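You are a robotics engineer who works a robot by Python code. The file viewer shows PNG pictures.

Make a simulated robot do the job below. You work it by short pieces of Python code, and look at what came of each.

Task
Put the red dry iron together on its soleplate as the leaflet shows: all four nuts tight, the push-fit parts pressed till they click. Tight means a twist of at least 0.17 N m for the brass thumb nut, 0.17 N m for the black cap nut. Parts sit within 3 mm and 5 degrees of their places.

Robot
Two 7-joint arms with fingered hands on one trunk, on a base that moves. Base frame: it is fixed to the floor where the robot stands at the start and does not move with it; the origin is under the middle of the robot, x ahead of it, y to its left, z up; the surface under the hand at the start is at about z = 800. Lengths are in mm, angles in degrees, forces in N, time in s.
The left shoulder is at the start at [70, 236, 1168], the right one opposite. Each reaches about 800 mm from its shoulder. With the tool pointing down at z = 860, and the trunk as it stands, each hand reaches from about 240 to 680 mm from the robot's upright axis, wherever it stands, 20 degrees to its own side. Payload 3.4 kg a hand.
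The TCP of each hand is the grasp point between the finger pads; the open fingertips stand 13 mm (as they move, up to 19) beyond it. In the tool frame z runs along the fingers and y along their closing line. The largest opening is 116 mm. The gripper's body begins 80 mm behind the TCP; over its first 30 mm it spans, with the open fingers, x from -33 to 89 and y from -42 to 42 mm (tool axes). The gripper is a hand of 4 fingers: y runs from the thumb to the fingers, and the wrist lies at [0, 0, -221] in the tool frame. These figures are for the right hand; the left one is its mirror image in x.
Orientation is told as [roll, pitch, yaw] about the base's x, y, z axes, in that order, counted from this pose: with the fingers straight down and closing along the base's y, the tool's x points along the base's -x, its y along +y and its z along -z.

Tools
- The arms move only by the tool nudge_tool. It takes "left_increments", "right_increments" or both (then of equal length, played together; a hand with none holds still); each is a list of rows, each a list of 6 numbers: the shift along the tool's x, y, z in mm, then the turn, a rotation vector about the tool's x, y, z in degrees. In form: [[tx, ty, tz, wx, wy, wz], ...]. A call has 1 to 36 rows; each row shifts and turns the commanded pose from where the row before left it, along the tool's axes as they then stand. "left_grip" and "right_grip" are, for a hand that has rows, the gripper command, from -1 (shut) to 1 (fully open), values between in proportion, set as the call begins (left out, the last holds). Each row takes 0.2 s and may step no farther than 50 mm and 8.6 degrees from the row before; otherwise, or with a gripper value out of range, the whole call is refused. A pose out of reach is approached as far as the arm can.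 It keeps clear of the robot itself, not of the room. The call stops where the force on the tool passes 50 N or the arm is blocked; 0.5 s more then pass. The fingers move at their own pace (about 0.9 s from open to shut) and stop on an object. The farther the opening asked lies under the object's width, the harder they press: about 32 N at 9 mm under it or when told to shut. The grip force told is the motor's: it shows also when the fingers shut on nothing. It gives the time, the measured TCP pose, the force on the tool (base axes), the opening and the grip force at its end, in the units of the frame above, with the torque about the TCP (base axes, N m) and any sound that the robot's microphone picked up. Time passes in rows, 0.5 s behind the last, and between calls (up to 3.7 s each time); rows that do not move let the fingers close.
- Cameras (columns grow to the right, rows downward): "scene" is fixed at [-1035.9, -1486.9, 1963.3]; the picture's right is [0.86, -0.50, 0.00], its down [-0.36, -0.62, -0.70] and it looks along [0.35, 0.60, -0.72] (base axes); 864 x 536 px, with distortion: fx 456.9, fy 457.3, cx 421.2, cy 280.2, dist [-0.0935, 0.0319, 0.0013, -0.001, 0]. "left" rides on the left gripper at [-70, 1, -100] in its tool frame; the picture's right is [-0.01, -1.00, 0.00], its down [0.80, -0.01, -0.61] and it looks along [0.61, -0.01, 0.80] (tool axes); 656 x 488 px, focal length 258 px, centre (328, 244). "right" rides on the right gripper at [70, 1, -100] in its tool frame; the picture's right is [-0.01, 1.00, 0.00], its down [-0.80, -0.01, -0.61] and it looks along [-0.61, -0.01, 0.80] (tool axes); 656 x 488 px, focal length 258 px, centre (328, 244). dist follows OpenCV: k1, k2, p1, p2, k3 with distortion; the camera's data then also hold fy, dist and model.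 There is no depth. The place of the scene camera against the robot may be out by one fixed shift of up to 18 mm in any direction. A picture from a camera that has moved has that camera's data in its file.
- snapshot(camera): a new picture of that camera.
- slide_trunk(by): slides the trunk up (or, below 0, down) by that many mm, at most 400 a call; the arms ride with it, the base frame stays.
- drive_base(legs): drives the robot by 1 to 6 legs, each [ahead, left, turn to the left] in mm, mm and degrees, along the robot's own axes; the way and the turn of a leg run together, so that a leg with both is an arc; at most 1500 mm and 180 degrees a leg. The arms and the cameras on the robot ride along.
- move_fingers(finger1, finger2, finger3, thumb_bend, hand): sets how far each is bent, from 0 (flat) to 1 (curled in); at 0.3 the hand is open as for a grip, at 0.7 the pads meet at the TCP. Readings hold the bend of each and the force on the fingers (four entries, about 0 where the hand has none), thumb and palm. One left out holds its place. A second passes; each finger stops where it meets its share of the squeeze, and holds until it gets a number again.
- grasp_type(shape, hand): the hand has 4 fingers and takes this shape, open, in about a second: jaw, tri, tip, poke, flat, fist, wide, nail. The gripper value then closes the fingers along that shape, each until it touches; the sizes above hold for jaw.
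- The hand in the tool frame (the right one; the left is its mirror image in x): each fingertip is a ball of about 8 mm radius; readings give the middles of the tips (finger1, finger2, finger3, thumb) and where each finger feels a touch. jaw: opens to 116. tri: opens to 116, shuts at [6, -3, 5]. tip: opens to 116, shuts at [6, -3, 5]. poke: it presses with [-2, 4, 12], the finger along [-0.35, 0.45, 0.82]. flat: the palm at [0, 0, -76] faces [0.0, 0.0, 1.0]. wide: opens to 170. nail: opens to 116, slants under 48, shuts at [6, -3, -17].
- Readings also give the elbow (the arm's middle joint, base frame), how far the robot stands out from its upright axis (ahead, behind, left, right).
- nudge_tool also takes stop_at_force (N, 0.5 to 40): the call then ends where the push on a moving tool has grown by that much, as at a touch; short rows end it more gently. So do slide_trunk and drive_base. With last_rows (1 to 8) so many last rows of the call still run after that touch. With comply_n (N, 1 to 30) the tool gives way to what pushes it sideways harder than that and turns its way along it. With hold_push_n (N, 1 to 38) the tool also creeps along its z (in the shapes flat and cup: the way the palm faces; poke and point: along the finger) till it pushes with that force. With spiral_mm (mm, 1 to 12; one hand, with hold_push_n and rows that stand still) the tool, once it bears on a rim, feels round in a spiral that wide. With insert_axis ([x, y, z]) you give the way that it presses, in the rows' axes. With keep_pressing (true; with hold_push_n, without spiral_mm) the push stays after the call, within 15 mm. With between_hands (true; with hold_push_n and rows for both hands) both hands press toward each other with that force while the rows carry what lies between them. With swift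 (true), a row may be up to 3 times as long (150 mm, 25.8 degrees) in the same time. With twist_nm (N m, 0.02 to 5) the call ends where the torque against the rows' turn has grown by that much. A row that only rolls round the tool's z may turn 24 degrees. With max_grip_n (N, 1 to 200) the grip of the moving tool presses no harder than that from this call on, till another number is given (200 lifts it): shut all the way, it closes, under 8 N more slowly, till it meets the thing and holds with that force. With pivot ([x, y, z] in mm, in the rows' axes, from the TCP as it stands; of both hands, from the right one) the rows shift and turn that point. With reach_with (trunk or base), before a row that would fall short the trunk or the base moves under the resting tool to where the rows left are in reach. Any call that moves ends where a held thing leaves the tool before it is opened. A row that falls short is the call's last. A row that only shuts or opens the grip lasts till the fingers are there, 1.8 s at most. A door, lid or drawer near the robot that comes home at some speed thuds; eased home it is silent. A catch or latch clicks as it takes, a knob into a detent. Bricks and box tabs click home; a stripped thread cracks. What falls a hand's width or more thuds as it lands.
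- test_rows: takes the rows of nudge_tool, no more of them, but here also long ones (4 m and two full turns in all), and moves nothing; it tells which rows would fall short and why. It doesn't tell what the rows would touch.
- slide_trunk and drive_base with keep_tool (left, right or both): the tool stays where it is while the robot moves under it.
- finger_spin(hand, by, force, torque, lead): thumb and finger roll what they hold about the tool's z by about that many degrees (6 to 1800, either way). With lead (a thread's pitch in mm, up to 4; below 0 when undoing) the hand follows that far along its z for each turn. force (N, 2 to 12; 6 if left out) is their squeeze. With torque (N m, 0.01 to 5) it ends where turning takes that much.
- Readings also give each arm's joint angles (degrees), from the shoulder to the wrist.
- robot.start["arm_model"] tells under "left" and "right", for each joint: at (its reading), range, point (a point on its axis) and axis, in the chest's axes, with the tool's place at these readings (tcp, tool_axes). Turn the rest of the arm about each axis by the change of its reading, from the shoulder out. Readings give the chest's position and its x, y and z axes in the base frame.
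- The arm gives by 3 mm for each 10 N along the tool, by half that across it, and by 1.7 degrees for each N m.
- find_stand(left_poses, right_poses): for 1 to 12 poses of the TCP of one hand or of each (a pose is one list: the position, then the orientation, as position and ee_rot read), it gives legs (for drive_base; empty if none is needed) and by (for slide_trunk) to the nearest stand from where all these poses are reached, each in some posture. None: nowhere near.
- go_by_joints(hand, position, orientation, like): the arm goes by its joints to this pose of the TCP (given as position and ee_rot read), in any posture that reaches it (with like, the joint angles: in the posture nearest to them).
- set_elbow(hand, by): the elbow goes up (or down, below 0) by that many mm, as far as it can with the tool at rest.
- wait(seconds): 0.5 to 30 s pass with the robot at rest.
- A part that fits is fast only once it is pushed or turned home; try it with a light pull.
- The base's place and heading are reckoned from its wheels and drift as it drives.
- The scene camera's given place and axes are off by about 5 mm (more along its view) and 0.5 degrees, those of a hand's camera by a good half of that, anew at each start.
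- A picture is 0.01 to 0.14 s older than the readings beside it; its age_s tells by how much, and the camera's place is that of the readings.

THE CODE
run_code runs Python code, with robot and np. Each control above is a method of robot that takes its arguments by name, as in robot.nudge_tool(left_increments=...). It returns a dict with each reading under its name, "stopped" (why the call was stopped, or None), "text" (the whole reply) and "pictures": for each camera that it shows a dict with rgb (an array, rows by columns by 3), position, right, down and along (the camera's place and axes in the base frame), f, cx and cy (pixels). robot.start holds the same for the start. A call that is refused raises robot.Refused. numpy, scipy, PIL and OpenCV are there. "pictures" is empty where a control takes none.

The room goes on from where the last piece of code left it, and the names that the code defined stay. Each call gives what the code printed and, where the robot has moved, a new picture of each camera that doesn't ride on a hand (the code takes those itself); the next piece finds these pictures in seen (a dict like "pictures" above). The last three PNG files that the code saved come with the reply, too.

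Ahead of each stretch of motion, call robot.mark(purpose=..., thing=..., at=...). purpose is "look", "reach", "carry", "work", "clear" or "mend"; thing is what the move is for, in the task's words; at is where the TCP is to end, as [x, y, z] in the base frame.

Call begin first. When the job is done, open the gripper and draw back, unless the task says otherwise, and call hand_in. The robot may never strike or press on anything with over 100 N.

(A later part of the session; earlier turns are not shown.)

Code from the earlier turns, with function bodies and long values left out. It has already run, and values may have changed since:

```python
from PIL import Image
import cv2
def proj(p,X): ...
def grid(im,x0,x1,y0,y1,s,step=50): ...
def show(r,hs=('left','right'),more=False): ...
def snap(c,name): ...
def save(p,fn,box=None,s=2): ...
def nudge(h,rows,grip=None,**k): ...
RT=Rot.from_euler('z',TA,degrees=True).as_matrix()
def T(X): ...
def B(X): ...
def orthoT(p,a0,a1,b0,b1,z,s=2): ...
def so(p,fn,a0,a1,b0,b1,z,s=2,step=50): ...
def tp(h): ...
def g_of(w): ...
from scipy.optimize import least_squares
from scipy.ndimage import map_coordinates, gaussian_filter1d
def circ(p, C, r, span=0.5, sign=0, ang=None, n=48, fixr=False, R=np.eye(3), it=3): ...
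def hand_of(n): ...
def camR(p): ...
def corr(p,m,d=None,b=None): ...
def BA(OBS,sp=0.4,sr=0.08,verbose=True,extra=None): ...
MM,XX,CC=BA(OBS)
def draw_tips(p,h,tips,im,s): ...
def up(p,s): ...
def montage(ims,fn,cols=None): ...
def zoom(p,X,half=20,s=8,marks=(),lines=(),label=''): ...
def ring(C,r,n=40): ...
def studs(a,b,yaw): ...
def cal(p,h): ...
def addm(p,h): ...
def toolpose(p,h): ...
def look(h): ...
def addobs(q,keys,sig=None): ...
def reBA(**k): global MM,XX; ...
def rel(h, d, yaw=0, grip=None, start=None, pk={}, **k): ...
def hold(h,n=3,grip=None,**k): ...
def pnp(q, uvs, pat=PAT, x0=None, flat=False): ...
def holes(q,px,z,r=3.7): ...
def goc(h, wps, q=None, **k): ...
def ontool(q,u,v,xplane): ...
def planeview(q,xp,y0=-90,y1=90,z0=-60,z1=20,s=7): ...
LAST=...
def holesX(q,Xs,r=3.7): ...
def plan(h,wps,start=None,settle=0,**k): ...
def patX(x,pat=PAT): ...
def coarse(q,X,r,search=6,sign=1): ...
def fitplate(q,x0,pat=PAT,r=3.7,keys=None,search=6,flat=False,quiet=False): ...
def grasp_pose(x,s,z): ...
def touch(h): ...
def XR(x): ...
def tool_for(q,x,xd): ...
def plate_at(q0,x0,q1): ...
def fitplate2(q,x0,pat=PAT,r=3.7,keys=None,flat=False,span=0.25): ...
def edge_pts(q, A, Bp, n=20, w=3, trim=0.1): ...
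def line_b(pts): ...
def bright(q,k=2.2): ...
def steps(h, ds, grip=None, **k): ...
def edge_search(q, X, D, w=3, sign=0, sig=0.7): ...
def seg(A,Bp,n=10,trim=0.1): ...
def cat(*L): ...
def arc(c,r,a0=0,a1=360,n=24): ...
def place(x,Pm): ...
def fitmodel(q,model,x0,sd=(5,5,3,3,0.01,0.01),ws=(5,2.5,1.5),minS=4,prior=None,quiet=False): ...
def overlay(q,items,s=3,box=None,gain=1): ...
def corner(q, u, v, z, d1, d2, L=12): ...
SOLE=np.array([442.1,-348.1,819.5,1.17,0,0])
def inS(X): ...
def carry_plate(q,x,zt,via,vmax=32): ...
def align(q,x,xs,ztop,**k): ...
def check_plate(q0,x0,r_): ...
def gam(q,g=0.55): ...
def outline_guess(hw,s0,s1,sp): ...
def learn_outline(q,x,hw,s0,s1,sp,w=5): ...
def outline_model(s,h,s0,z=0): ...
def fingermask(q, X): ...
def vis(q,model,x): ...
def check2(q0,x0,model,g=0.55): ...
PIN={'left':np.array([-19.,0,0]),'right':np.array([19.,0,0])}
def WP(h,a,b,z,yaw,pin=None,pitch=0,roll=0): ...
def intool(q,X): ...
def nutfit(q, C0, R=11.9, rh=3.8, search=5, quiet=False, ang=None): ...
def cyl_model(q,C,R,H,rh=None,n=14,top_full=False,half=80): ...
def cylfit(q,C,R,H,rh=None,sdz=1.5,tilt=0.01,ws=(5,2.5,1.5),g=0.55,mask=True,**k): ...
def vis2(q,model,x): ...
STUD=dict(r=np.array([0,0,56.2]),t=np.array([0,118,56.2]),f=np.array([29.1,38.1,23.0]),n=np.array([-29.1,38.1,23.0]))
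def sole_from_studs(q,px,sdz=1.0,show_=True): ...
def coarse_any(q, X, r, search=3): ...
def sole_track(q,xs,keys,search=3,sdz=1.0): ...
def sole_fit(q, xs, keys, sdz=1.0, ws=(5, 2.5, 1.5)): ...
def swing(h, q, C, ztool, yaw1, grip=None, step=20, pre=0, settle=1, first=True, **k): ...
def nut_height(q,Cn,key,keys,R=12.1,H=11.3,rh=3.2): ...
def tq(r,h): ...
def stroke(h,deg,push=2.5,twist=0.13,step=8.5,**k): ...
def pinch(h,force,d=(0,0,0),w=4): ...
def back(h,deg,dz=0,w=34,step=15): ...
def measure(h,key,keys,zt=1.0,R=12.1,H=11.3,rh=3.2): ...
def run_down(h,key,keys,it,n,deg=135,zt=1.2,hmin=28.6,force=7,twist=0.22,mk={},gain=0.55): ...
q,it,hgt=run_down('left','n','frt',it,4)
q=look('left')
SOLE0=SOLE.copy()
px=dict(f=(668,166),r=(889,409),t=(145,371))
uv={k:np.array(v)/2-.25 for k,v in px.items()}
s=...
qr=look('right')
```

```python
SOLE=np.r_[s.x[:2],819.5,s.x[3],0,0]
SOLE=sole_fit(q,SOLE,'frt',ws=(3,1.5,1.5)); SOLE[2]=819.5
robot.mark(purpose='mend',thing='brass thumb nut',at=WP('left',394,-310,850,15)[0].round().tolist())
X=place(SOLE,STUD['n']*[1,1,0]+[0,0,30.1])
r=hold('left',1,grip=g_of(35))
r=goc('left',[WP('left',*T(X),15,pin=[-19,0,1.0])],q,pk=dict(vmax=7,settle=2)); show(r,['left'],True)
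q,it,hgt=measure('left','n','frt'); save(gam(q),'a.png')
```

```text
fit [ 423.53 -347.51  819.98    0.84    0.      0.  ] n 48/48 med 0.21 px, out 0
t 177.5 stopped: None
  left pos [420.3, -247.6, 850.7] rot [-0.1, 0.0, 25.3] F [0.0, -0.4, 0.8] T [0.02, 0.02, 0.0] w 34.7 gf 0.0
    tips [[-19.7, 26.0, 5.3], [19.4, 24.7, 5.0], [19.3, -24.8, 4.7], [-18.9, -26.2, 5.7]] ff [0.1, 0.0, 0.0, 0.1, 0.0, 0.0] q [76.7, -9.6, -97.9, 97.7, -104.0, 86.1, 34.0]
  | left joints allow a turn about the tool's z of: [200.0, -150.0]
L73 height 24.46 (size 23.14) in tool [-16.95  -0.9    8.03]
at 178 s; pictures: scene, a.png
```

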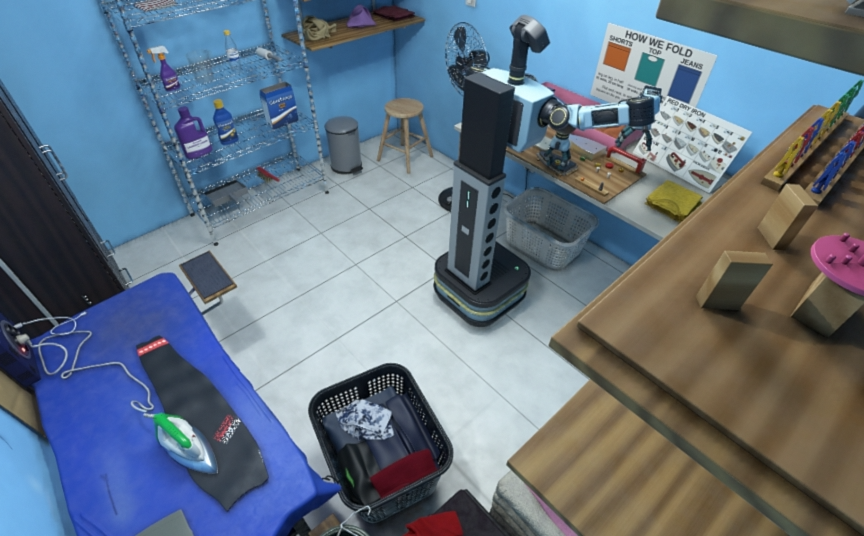

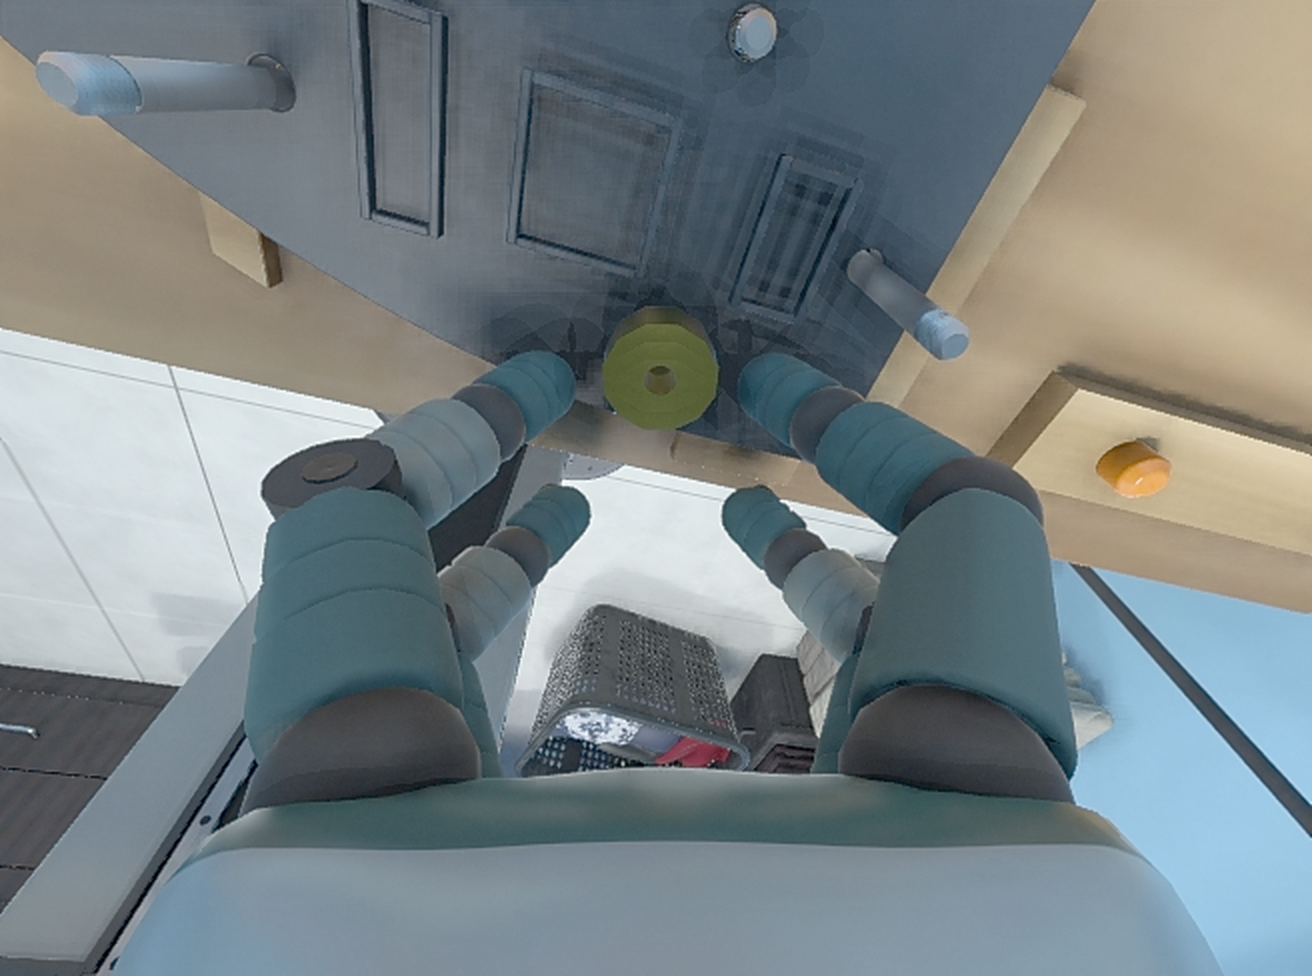

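```python
def edge_score(q,X,D,eps=0.9):
    uv=proj(q,X); tv=proj(q,X+0.2*D)-uv; tv/=np.linalg.norm(tv,axis=-1)[...,None]; nv=np.stack([-tv[...,1],tv[...,0]],-1)
    im=q['rgb'].astype(np.float32)
    f=lambda p:np.stack([map_coordinates(im[...,c],[p[...,1],p[...,0]],order=1,mode='nearest') for c in range(3)],-1)
    return np.sqrt(np.linalg.norm(f(uv+eps*nv)-f(uv-eps*nv),axis=-1)).mean(-1)
def search_xy(q,model,x0,rng=6,st=0.5):
    g=np.arange(-rng,rng+.01,st); O=np.stack(np.meshgrid(g,g),-1).reshape(-1,2); O3=B(np.c_[O,0*O[:,0]])
    X=place(x0,model[0]); D=model[1]@XR(np.array(x0,float))[1].T
    sc=edge_score(q,X[None]+O3[:,None],D[None]); x=np.array(x0,float); x[:2]+=O[sc.argmax()]; return x
def stud_model(q,x0,keys):
    L=[]
    for k in keys:
        d=T(place(x0,STUD[k])-q['position']); az=np.degrees(np.arctan2(d[1],d[0]))-x0[3]; sl=np.hypot(d[0],d[1])/abs(d[2])
        L.append(arc(STUD[k],1.95,n=12))
        for sg in (90,-90):   # the shaft's two sides
            e=np.array([np.cos(np.radians(az+sg)),np.sin(np.radians(az+sg)),0])*2.95
            L.append(seg(STUD[k]+e-[0,0,3.5],STUD[k]+e-[0,0,20 if k in 'rt' else 7],5))
    return cat(*L)
def locate(q,keys,rng=5,quiet=True):
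    global SOLE
    M=vis2(q,stud_model(q,SOLE,keys),SOLE); x=search_xy(gam(q),M,SOLE,rng,0.4)
    return fitmodel(gam(q),M,x,sd=(3,3,1.5,0.4,.01,.01),ws=(2.5,1.5,1.5),prior=np.r_[x[:2],SOLE[2:]],minS=1.5,quiet=quiet)
def axis_height(q,xs,key,h0,R=12.0,H=11.3,rh=3.2,rng=2.5):
    C=place(xs,STUD[key]*[1,1,0]+[0,0,h0]); M=cyl_model(q,C,R,H,rh,n=18,top_full=True); x0=np.r_[T(C),0,0,0]; M=vis2(q,M,x0)
    hs=np.arange(-rng,rng+.01,0.05); X=place(x0,M[0]); sc=edge_score(gam(q),X[None]+np.c_[0*hs,0*hs,hs][:,None],(M[1]@RT.T)[None])
    sc=gaussian_filter1d(sc,4,mode='nearest'); return h0+hs[sc.argmax()]
def measure2(h,key,keys,h0,q=None,**mk):
    import io,contextlib
    if q is None:
        with contextlib.redirect_stdout(io.StringIO()): q=look(h)
    xs=locate(q,keys); hh=axis_height(q,xs,key,h0,**mk); it=intool(q,place(xs,STUD[key]*[1,1,0]+[0,0,hh]))
    print(q['name'],'sole',xs[:4].round(1),'height %.2f in tool'%hh,it.round(2)); return q,it,hh,xs
keep=SOLE.copy(); SOLE=SOLE0.copy()
for n in ('L63','L65','L67','L68','L69'): measure2('left','n','frt',31,CC[n])
SOLE[0]-=5; measure2('left','n','frt',31,CC['L70'])
SOLE=keep; q,it,hgt,xs=measure2('left','n','frt',30,CC['L73'])
```

```text
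L63 sole [ 442.3 -350.2  819.4    1.7] height 31.75 in tool [-19.05   0.87   1.48]
L65 sole [ 443.  -347.2  819.7    1.2] height 31.35 in tool [-20.58   3.89   0.57]
L67 sole [ 441.1 -350.1  818.9    1. ] height 32.30 in tool [-19.01  -3.13   0.43]
L68 sole [ 442.3 -348.6  819.9    1.5] height 31.10 in tool [-17.9   -1.28   1.91]
L69 sole [ 441.4 -346.1  820.3    1.2] height 30.50 in tool [-19.98   0.85   1.47]
L70 sole [ 441.2 -342.6  819.2    1.6] height 28.50 in tool [-24.43   5.18   5.54]
L73 sole [ 422.4 -347.3  819.8    0.4] height 29.90 in tool [-21.92  -0.5    1.27]
at 178 s; pictures: none, as the robot has not moved
```

```python
ims=[]
for n in ('L65','L68','L69','L70','L71','L73'):
    im=grid(orthoT(gam(CC[n]),330,500,-470,-330,812,2.8),330,500,-470,-330,2.8,20); cv2.putText(im,n,(150,460),0,0.8,(255,0,0),2); ims.append(im)
montage(ims,'a.png',3)
```

```text
at 178 s; pictures: a.png
```

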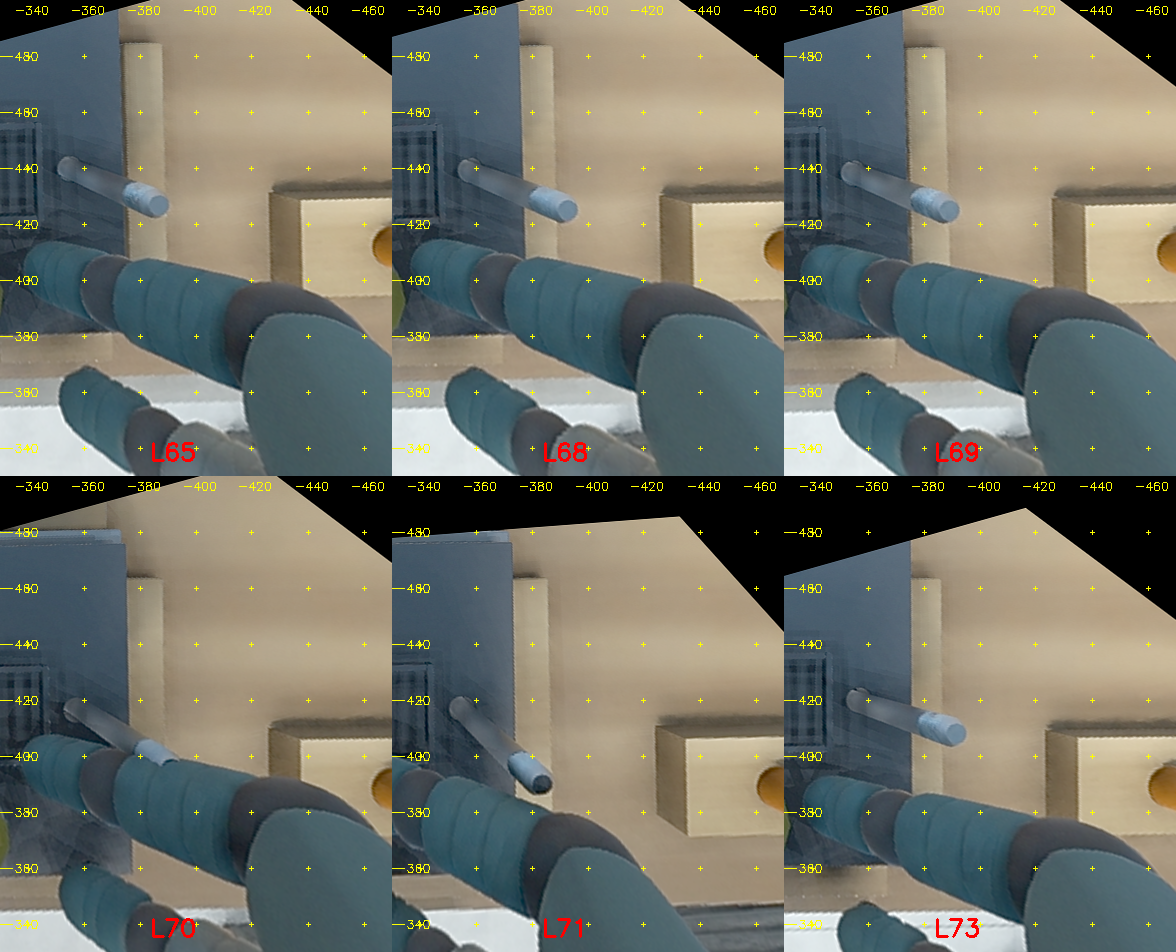

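```python
def fitq(q,model,x,g=0.55):
    X=place(x,model[0]); uv,nv,m=edge_search(gam(q,g),X,model[1]@XR(x)[1].T,1.5); e=abs(((proj(q,X)-uv)*nv).sum(1))
    vis_=m>0
    return float(((e<0.6)&(m>1.5))[vis_].mean())
def measure2(h,key,keys,h0,q=None,**mk):
    import io,contextlib
    if q is None:
        with contextlib.redirect_stdout(io.StringIO()): q=look(h)
    xs=locate(q,keys,rng=4); Q=fitq(q,vis2(q,stud_model(q,xs,keys),xs),xs)
    hh=axis_height(q,xs,key,h0,**mk); it=intool(q,place(xs,STUD[key]*[1,1,0]+[0,0,hh]))
    print(q['name'],'sole',xs[:4].round(1),'q %.2f height %.2f in tool'%(Q,hh),it.round(2)); return q,it,hh,Q
keep=SOLE.copy(); SOLE=SOLE0.copy()
for n in ('L63','L67','L69','L70'): measure2('left','n','frt',31,CC[n])
SOLE=keep; SOLE[0]-=0.5; SOLE[3]=0.8
q,it,hgt,Q=measure2('left','n','frt',30,CC['L73'])
Image.fromarray(overlay(gam(CC['L67']),[place(locate(CC['L73'],'frt'),[[0,0,0]])],1)).save('b.png')
xs=locate(q,'frt'); Image.fromarray(overlay(gam(q),[place(xs,stud_model(q,xs,'frt')[0])],3,(0,0,520,260))).save('a.png')
import os; os.remove('b.png')
```

```text
L63 sole [ 442.3 -350.2  819.3    1.7] q 0.83 height 31.75 in tool [-19.04   0.86   1.5 ]
L67 sole [ 441.5 -349.   820.5    1.4] q 0.82 height 31.55 in tool [-19.39  -2.29  -0.36]
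L69 sole [ 441.4 -346.1  820.3    1.2] q 0.89 height 30.50 in tool [-19.98   0.85   1.47]
L70 sole [ 444.7 -348.7  819.1    1.2] q 0.48 height 31.60 in tool [-26.61  -1.39   2.53]
L73 sole [ 422.4 -347.3  819.8    0.4] q 0.82 height 29.90 in tool [-21.91  -0.51   1.28]
at 178 s; pictures: a.png
```

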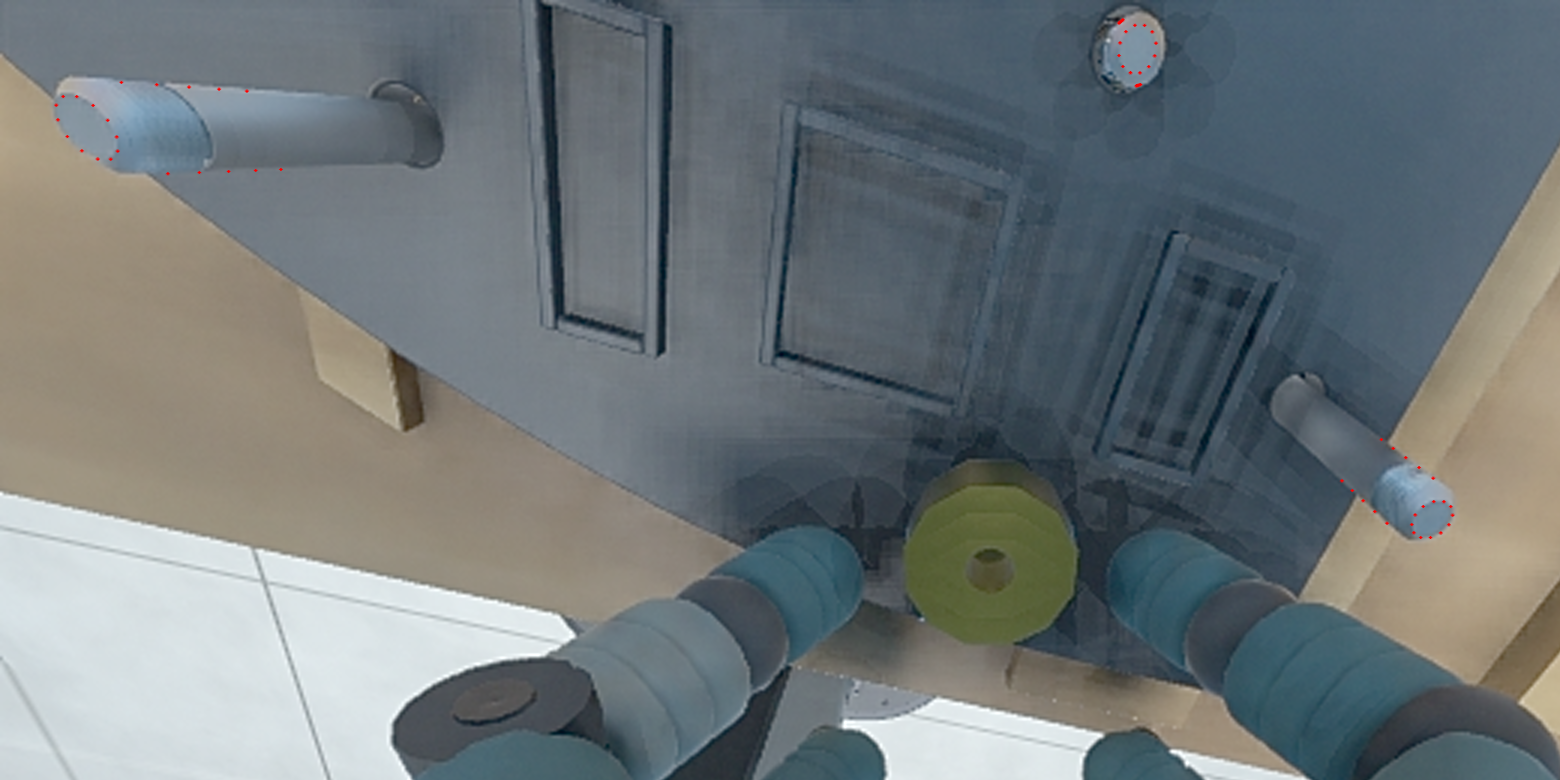

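```python
def run_down(h,key,keys,it,hgt,n,deg=135,zt=2.3,hmin=28.0,force=5,twist=0.22,mk={},gain=0.7,w=33,wc=9,bstep=12):
    q=None
    for i in range(n):
        d=np.array([gain*(it[0]-PIN[h][0]),gain*it[1],0.8*(it[2]-zt)])
        r=nudge(h,[[*d,0,0,0],[0]*6],grip=g_of(wc),max_grip_n=force)
        y0=tp(h)[1][2]; k=int(np.ceil(deg/8.5))
        r=nudge(h,[[0,0,deg/360/k,0,0,deg/k]]*k,pivot=PIN[h].tolist(),twist_nm=twist)
        done=(y0-tp(h)[1][2])%360
        print('turned %.0f stop %s | F %s tq %.3f w %.1f ff %s touch %s'%(done,bool(r['stopped']),r[h+'_force'],tq(r,h),r[h+'_grip_width'],r[h+'_finger forces'],r.get(h+'_touch')), [l for l in r['text'].split('\n') if 'sound' in l or 'heard' in l or 'click' in l])
        if r['stopped'] or tq(r,h)>0.11: return q,it,hgt,'stop'
        r=back(h,deg,w=w,step=bstep)
        q,it,hh,Q=measure2(h,key,keys,hgt-deg/360,**mk)
        if Q<0.65: return q,it,hgt,'lost'
        hgt=0.5*hh+0.5*(hgt-deg/360)
        if hgt<hmin: return q,it,hgt,'low'
    return q,it,hgt,'more'
robot.mark(purpose='work',thing='brass thumb nut',at=WP('left',393,-309.5,848,15)[0].round().tolist())
q,it,hgt,why=run_down('left','n','frt',it,30.0,3,deg=132); print(why,hgt)
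```

```text
turned 132 stop False | F [2.1, 4.8, 1.4] tq -0.011 w 12.2 ff [6.0, 0.1, 0.0, 0.1, 5.3, 0.0] touch [[-19.0, 11.9, 4.8], None, None, [-17.8, -12.6, 4.4]] []
L74 sole [ 423.7 -345.9  820.     0.5] q 0.83 height 29.83 in tool [-19.42   2.62   2.07]
turned 132 stop False | F [1.8, 1.8, 1.0] tq 0.027 w 14.4 ff [6.0, 0.0, 0.0, 0.0, 4.4, 0.0] touch [[-19.5, 11.5, 4.8], None, None, [-17.8, -11.4, 4.8]] []
L75 sole [ 423.1 -346.4  820.3    0.6] q 0.79 height 30.12 in tool [-18.54   0.1    2.31]
turned 132 stop False | F [1.7, 3.3, 0.6] tq 0.037 w 17.7 ff [8.1, 0.0, 0.1, 0.0, 4.9, 0.0] touch [[-20.8, 13.7, 6.1], None, None, [-19.6, -11.9, 4.9]] []
L76 sole [ 422.6 -346.   819.9    0.5] q 0.86 height 29.32 in tool [-19.22   0.11   2.47]
more 29.34999999999998
at 206 s; pictures: scene
```

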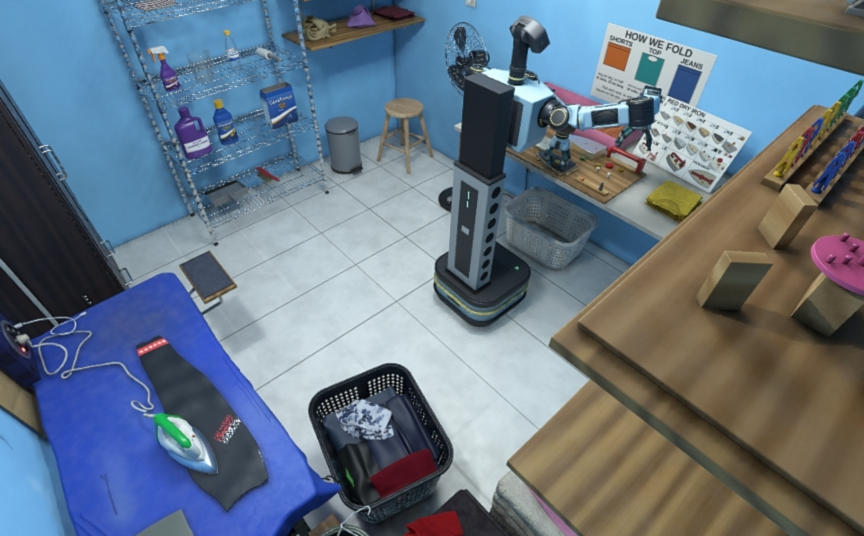

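```python
q,it,hgt,why=run_down('left','n','frt',it,hgt,4,deg=132,hmin=27.7); print(why,hgt); save(gam(q),'a.png',(200,40,480,300),4)
```

```text
turned 132 stop False | F [0.6, 1.3, -0.4] tq 0.026 w 14.2 ff [5.3, 0.0, 0.1, 0.1, 4.3, 0.1] touch [[-18.9, 13.1, 5.1], None, None, [-17.6, -9.6, 4.4]] []
L77 sole [ 422.6 -344.6  818.7    0.4] q 0.88 height 29.08 in tool [-19.64  -0.19   3.36]
turned 132 stop False | F [1.7, 2.3, 1.0] tq 0.012 w 15.7 ff [5.0, 0.0, 0.1, 0.0, 4.4, 0.0] touch [[-19.0, 13.2, 4.3], None, None, [-18.3, -11.1, 4.1]] []
L78 sole [ 426.6 -345.   819.9    0.8] q 0.37 height 26.82 in tool [-27.09  -0.31   5.94]
lost 29.03333333333331
at 224 s; pictures: scene, a.png
```

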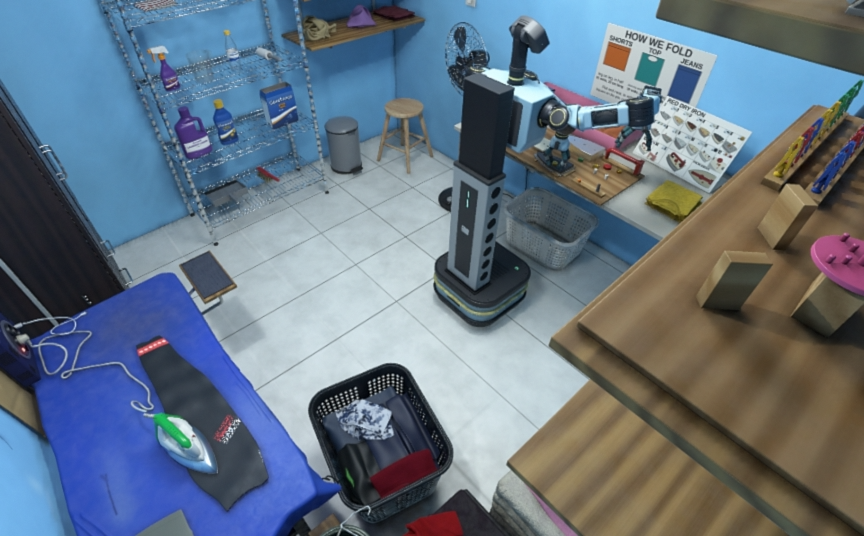

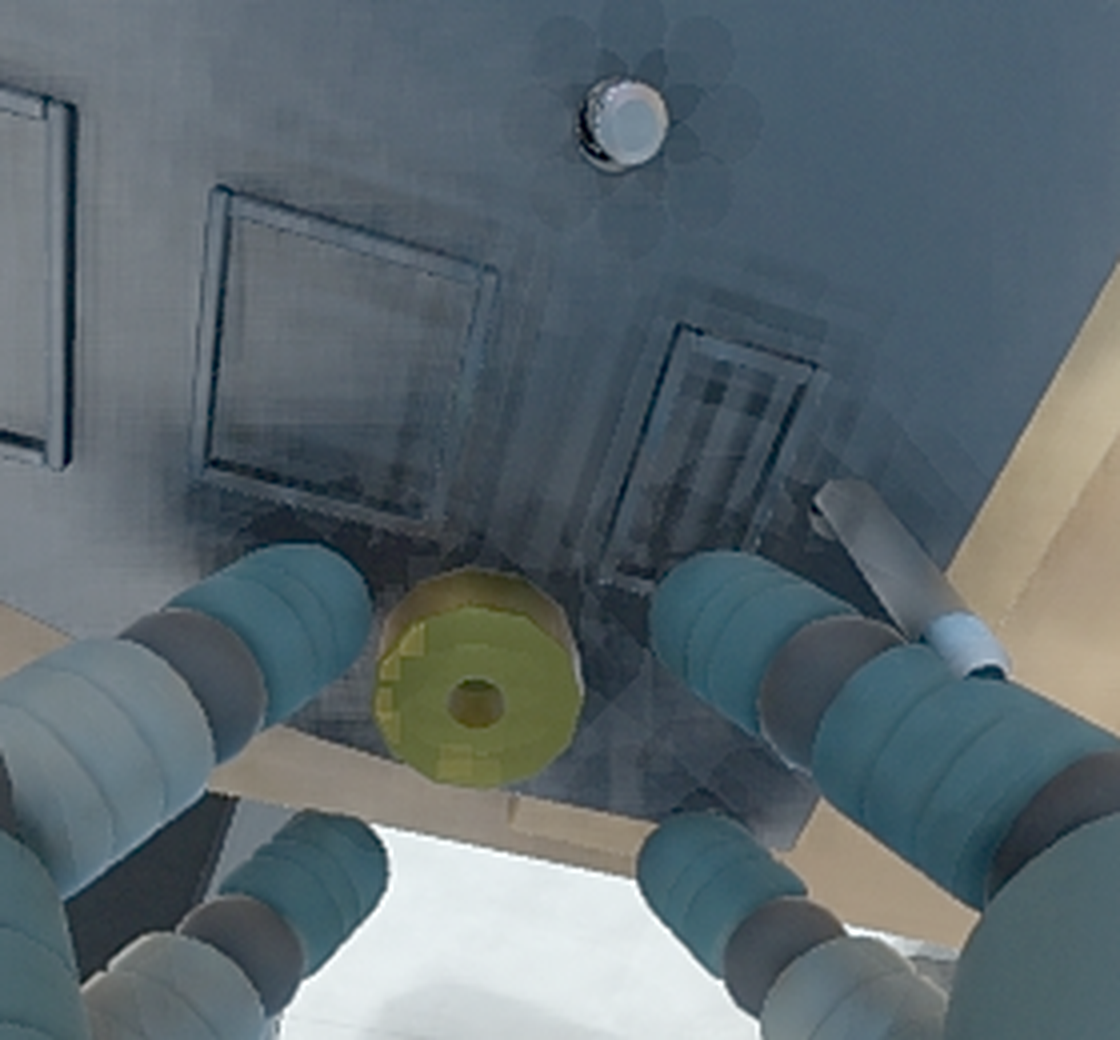

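```python
print(LAST['text'][:1200])
q=CC['L78']; SOLE[0]-=10
xs=locate(q,'frt',rng=6,quiet=False); print(fitq(q,vis2(q,stud_model(q,xs,'frt'),xs),xs))
SOLE[:2]=xs[:2]; SOLE[3]=xs[3]
q,it,hh,Q=measure2('left','n','frt',28.7,q)
qr=look('right'); save(qr,'b.png'); save(gam(q),'a.png')
```

```text
clock: 224.0
left_position: [419.8, -246.4, 853.5]
left_ee_rot: [-0.2, -0.2, 24.9]
left_force: [-8.5, -1.8, 2.9]
left_torque: [-0.07, -0.21, -0.26]
left_grip_width: 32.0
left_finger_force: 0.1
left_shape: tip
left_bend: [0.59, 0.59, 0.59, 0.59]
left_finger forces: [0.0, 0.1, 0.0, 0.0, 8.8, 0.0]
left_fingertips: [[-19.3, 24.3, 4.8], [19.6, 23.9, 4.0], [18.9, -24.8, 5.2], [-17.8, -23.0, 3.4]]
left_touch: [-, -, -, [-23.9, -38.2, -15.8]]
left_joint angles: [80.5, -9.7, -99.7, 98.4, -100.9, 83.3, 34.6]
left_elbow: [437.7, 56.9, 1114.6]
right_position: [644.0, -453.9, 993.5]
right_ee_rot: [0.2, -0.3, 49.7]
right_force: [0.3, 0.1, 0.5]
right_torque: [-0.01, 0.03, 0.02]
right_grip_width: 116.0
right_finger_force: 0.0
right_shape: jaw
right_bend: [0.3, 0.3, 0.3, 0.3]
right_finger forces: [0.0, 0.0, 0.0, 0.0, 0.0, 0.0]
right_fingertips: [[20.0, 65.8, 5.9], [-18.7, 65.4, 5.0], [-18.9, -65.9, 5.2], [19.1, -66.5, 4.8]]
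right_joint angles: [-30.6, 116.3, 26.7, 103.8, 110.8, -78.4, -105.4]
right_elbow: [380.6, -599.7, 1262.8]
left joints allow a turn about the tool's z of: [200.0, -140.0]
trunk travel left (down, up): [-670.0, 270.0]
robot x, y, heading: [143.1, -161.1, 9.8]
stands out: [514.0, 
fit [ 405.9  -345.66  819.92    0.25    0.      0.  ] n 65/66 med 0.34 px, out 11
0.82
L78 sole [ 405.9 -345.7  820.     0.3] q 0.88 height 28.30 in tool [-7.38  4.55  4.22]
R79 tool(T) [ 557.86 -555.37  992.44] [ 0.13 -0.44 39.91] read [ 557.3 -556.9  993.5]
at 224 s; pictures: b.png, a.png
```

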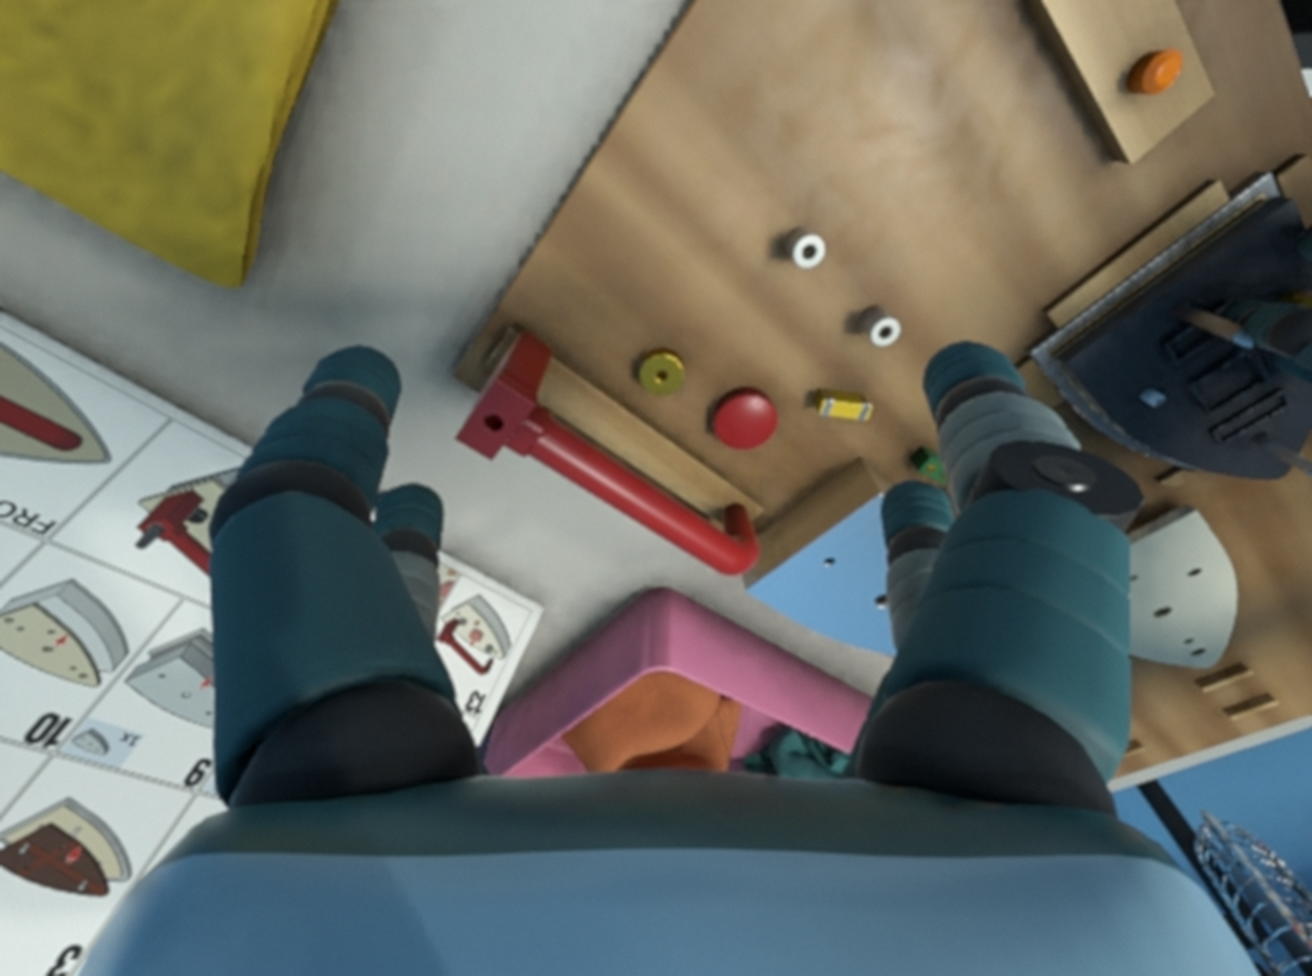

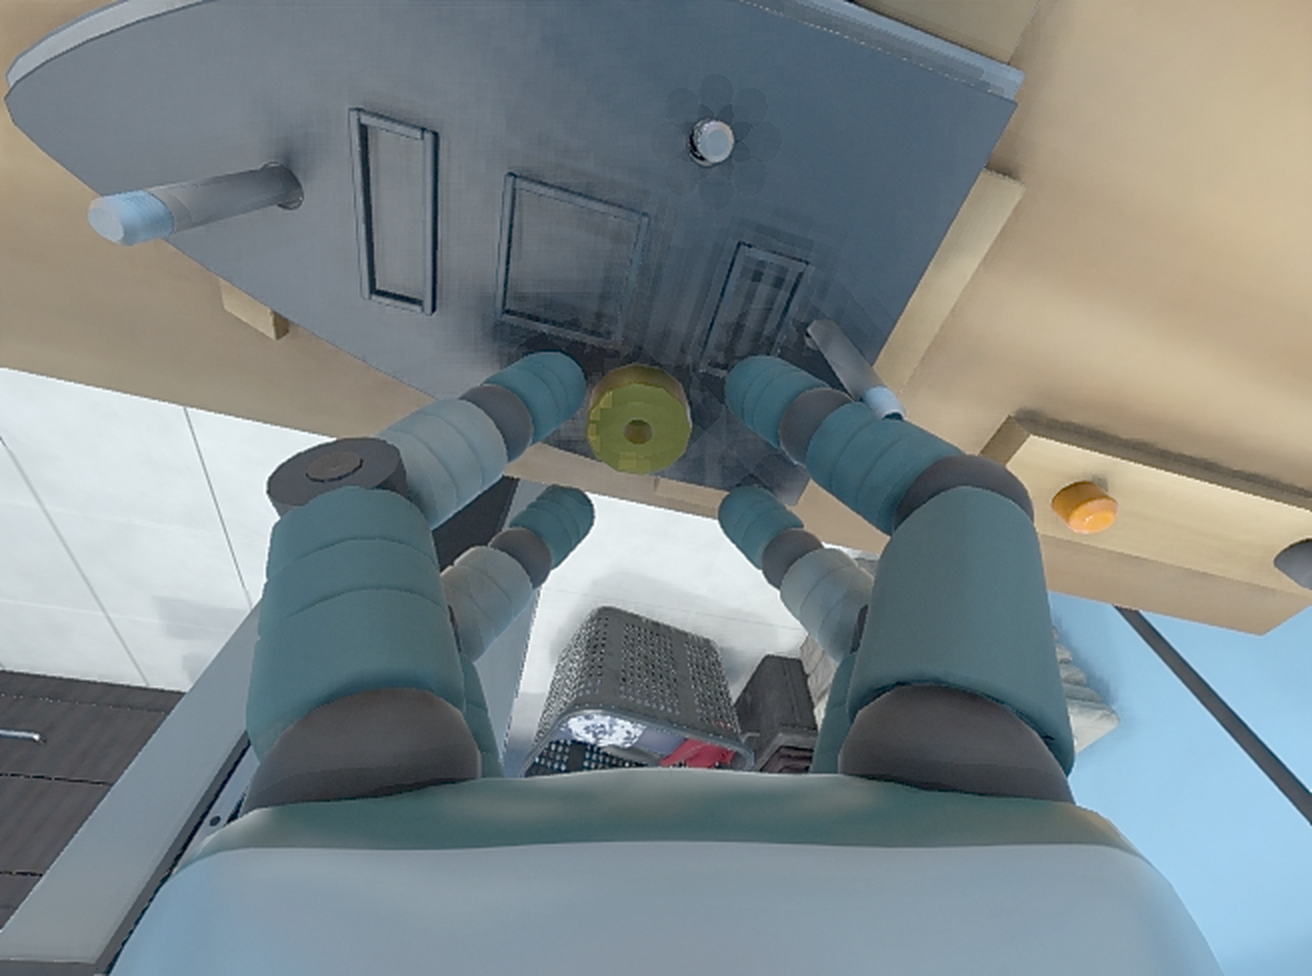

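```python
import inspect
show(LAST,more=True)
print(LAST['text'])
```

```text
t 224.0 stopped: None
  left pos [419.8, -246.4, 853.5] rot [-0.2, -0.2, 24.9] F [-8.5, -1.8, 2.9] T [-0.07, -0.21, -0.26] w 32.0 gf 0.1
    tips [[-19.3, 24.3, 4.8], [19.6, 23.9, 4.0], [18.9, -24.8, 5.2], [-17.8, -23.0, 3.4]] ff [0.0, 0.1, 0.0, 0.0, 8.8, 0.0] q [80.5, -9.7, -99.7, 98.4, -100.9, 83.3, 34.6]
  right pos [644.0, -453.9, 993.5] rot [0.2, -0.3, 49.7] F [0.3, 0.1, 0.5] T [-0.01, 0.03, 0.02] w 116.0 gf 0.0
    tips [[20.0, 65.8, 5.9], [-18.7, 65.4, 5.0], [-18.9, -65.9, 5.2], [19.1, -66.5, 4.8]] ff [0.0, 0.0, 0.0, 0.0, 0.0, 0.0] q [-30.6, 116.3, 26.7, 103.8, 110.8, -78.4, -105.4]
  | left joints allow a turn about the tool's z of: [200.0, -140.0]
clock: 224.0
left_position: [419.8, -246.4, 853.5]
left_ee_rot: [-0.2, -0.2, 24.9]
left_force: [-8.5, -1.8, 2.9]
left_torque: [-0.07, -0.21, -0.26]
left_grip_width: 32.0
left_finger_force: 0.1
left_shape: tip
left_bend: [0.59, 0.59, 0.59, 0.59]
left_finger forces: [0.0, 0.1, 0.0, 0.0, 8.8, 0.0]
left_fingertips: [[-19.3, 24.3, 4.8], [19.6, 23.9, 4.0], [18.9, -24.8, 5.2], [-17.8, -23.0, 3.4]]
left_touch: [-, -, -, [-23.9, -38.2, -15.8]]
left_joint angles: [80.5, -9.7, -99.7, 98.4, -100.9, 83.3, 34.6]
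left_elbow: [437.7, 56.9, 1114.6]
right_position: [644.0, -453.9, 993.5]
right_ee_rot: [0.2, -0.3, 49.7]
right_force: [0.3, 0.1, 0.5]
right_torque: [-0.01, 0.03, 0.02]
right_grip_width: 116.0
right_finger_force: 0.0
right_shape: jaw
right_bend: [0.3, 0.3, 0.3, 0.3]
right_finger forces: [0.0, 0.0, 0.0, 0.0, 0.0, 0.0]
right_fingertips: [[20.0, 65.8, 5.9], [-18.7, 65.4, 5.0], [-18.9, -65.9, 5.2], [19.1, -66.5, 4.8]]
right_joint angles: [-30.6, 116.3, 26.7, 103.8, 110.8, -78.4, -105.4]
right_elbow: [380.6, -599.7, 1262.8]
left joints allow a turn about the tool's z of: [200.0, -140.0]
trunk travel left (down, up): [-670.0, 270.0]
robot x, y, heading: [143.1, -161.1, 9.8]
stands out: [514.0, 263.0, 295.0, 551.0]
chest position: [142.4, -161.2, 1162.7]
chest axes: [[0.9852, 0.1714, -0.0006], [-0.1714, 0.9852, 0.0019], [0.0009, -0.0018, 1.0]]
at 224 s; pictures: none, as the robot has not moved
```

```python
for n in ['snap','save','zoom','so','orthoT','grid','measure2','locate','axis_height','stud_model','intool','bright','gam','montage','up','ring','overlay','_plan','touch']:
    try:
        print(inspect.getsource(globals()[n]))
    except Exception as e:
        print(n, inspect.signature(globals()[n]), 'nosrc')
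q=look('left'); s=snap('scene','S')
save(up(gam(q,0.6)['rgb'],2) if False else cv2.resize(gam(q,0.6)['rgb'],None,fx=2,fy=2,interpolation=cv2.INTER_CUBIC),'a')
```

```text
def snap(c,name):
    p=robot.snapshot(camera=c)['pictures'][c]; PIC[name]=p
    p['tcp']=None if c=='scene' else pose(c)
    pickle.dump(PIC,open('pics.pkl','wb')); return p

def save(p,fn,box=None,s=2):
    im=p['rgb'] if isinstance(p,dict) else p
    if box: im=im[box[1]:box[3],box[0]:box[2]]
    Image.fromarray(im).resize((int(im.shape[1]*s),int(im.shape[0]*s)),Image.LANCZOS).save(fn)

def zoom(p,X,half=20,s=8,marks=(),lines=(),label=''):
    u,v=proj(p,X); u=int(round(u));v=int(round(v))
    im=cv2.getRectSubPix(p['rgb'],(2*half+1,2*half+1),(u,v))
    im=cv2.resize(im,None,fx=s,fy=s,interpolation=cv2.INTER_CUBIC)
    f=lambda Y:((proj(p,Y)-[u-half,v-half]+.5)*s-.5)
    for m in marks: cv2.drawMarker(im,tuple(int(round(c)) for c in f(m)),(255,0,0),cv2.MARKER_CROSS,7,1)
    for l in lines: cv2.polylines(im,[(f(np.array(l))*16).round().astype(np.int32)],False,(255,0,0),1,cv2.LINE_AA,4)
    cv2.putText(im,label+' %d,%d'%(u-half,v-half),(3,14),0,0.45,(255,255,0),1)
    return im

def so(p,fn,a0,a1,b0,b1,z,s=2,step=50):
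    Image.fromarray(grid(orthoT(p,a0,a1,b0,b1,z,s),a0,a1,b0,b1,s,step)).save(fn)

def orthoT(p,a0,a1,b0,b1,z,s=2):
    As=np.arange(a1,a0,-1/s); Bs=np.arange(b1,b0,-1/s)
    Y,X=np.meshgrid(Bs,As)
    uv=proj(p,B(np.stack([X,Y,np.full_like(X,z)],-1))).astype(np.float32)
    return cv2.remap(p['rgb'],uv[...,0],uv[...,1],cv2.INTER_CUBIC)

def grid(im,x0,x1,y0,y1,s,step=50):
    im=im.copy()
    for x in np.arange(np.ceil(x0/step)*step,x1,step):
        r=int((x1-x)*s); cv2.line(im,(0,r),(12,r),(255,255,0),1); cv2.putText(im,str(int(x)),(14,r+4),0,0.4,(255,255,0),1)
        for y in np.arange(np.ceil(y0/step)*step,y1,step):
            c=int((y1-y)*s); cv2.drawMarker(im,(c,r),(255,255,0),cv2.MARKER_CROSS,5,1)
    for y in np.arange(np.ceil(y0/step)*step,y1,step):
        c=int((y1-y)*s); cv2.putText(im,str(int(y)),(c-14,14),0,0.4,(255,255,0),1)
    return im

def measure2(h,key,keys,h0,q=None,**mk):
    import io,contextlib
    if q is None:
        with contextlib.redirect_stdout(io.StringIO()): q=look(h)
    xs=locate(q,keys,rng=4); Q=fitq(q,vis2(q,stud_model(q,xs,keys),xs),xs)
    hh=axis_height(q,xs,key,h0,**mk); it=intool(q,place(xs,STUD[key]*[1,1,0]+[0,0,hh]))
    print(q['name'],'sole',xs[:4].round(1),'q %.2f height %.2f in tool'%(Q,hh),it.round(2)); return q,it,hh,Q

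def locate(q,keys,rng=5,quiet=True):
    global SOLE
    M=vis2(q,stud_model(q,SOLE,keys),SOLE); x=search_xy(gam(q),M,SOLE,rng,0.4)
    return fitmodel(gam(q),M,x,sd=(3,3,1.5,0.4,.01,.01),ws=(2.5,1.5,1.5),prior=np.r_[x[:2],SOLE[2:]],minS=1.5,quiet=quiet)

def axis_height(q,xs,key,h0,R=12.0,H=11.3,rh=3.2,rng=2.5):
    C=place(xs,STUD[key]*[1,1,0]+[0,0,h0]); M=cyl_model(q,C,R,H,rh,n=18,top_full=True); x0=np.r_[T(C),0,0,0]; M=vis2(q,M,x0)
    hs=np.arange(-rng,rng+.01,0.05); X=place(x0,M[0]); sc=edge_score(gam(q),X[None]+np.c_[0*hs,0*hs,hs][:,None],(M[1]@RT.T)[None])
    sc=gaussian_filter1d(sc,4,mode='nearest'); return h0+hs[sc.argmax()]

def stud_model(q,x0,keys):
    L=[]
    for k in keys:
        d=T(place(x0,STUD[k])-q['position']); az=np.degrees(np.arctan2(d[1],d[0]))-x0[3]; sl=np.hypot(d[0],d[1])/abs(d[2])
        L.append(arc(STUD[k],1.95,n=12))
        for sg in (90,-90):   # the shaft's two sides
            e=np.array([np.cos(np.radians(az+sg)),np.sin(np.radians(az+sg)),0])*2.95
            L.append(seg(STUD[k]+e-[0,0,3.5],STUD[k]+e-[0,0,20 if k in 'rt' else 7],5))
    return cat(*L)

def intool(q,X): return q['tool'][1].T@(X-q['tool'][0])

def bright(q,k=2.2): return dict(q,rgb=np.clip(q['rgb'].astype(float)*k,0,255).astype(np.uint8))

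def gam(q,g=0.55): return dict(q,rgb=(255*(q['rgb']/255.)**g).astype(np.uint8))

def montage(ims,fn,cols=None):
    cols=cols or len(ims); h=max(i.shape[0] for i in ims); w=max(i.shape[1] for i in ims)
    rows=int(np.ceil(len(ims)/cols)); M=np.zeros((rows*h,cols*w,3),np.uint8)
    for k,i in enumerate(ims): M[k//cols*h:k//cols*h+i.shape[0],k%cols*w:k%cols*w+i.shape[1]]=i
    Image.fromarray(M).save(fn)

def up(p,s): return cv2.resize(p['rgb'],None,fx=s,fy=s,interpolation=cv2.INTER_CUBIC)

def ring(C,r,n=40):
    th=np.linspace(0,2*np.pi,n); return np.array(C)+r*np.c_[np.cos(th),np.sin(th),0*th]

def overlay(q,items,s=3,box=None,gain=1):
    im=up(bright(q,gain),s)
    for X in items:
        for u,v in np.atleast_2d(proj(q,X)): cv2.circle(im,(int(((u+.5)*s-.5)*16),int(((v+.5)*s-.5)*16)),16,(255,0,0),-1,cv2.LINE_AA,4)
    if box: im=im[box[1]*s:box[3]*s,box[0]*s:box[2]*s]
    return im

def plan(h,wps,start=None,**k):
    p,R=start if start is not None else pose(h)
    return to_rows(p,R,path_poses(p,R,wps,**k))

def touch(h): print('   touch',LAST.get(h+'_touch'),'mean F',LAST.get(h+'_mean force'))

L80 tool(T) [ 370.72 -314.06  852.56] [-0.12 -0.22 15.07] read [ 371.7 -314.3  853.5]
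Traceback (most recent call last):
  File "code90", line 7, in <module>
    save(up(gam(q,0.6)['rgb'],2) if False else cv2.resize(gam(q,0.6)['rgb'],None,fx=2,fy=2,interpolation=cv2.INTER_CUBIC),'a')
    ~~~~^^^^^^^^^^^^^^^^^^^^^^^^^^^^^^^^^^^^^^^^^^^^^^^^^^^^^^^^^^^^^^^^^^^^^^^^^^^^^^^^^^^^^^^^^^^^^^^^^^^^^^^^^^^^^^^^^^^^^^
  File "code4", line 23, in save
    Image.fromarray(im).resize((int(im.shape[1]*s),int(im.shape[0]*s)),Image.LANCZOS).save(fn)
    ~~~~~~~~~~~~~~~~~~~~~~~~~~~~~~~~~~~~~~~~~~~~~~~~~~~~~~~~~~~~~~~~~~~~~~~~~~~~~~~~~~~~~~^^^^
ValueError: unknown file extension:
at 224 s; pictures: none, as the robot has not moved
```

```python
save(gam(q,0.6),'a.png',s=2); save(s,'b.png',s=2); so(s,'c.png',280,780,-680,150,815,s=1.8)
```

```text
at 224 s; pictures: a.png, b.png, c.png
```

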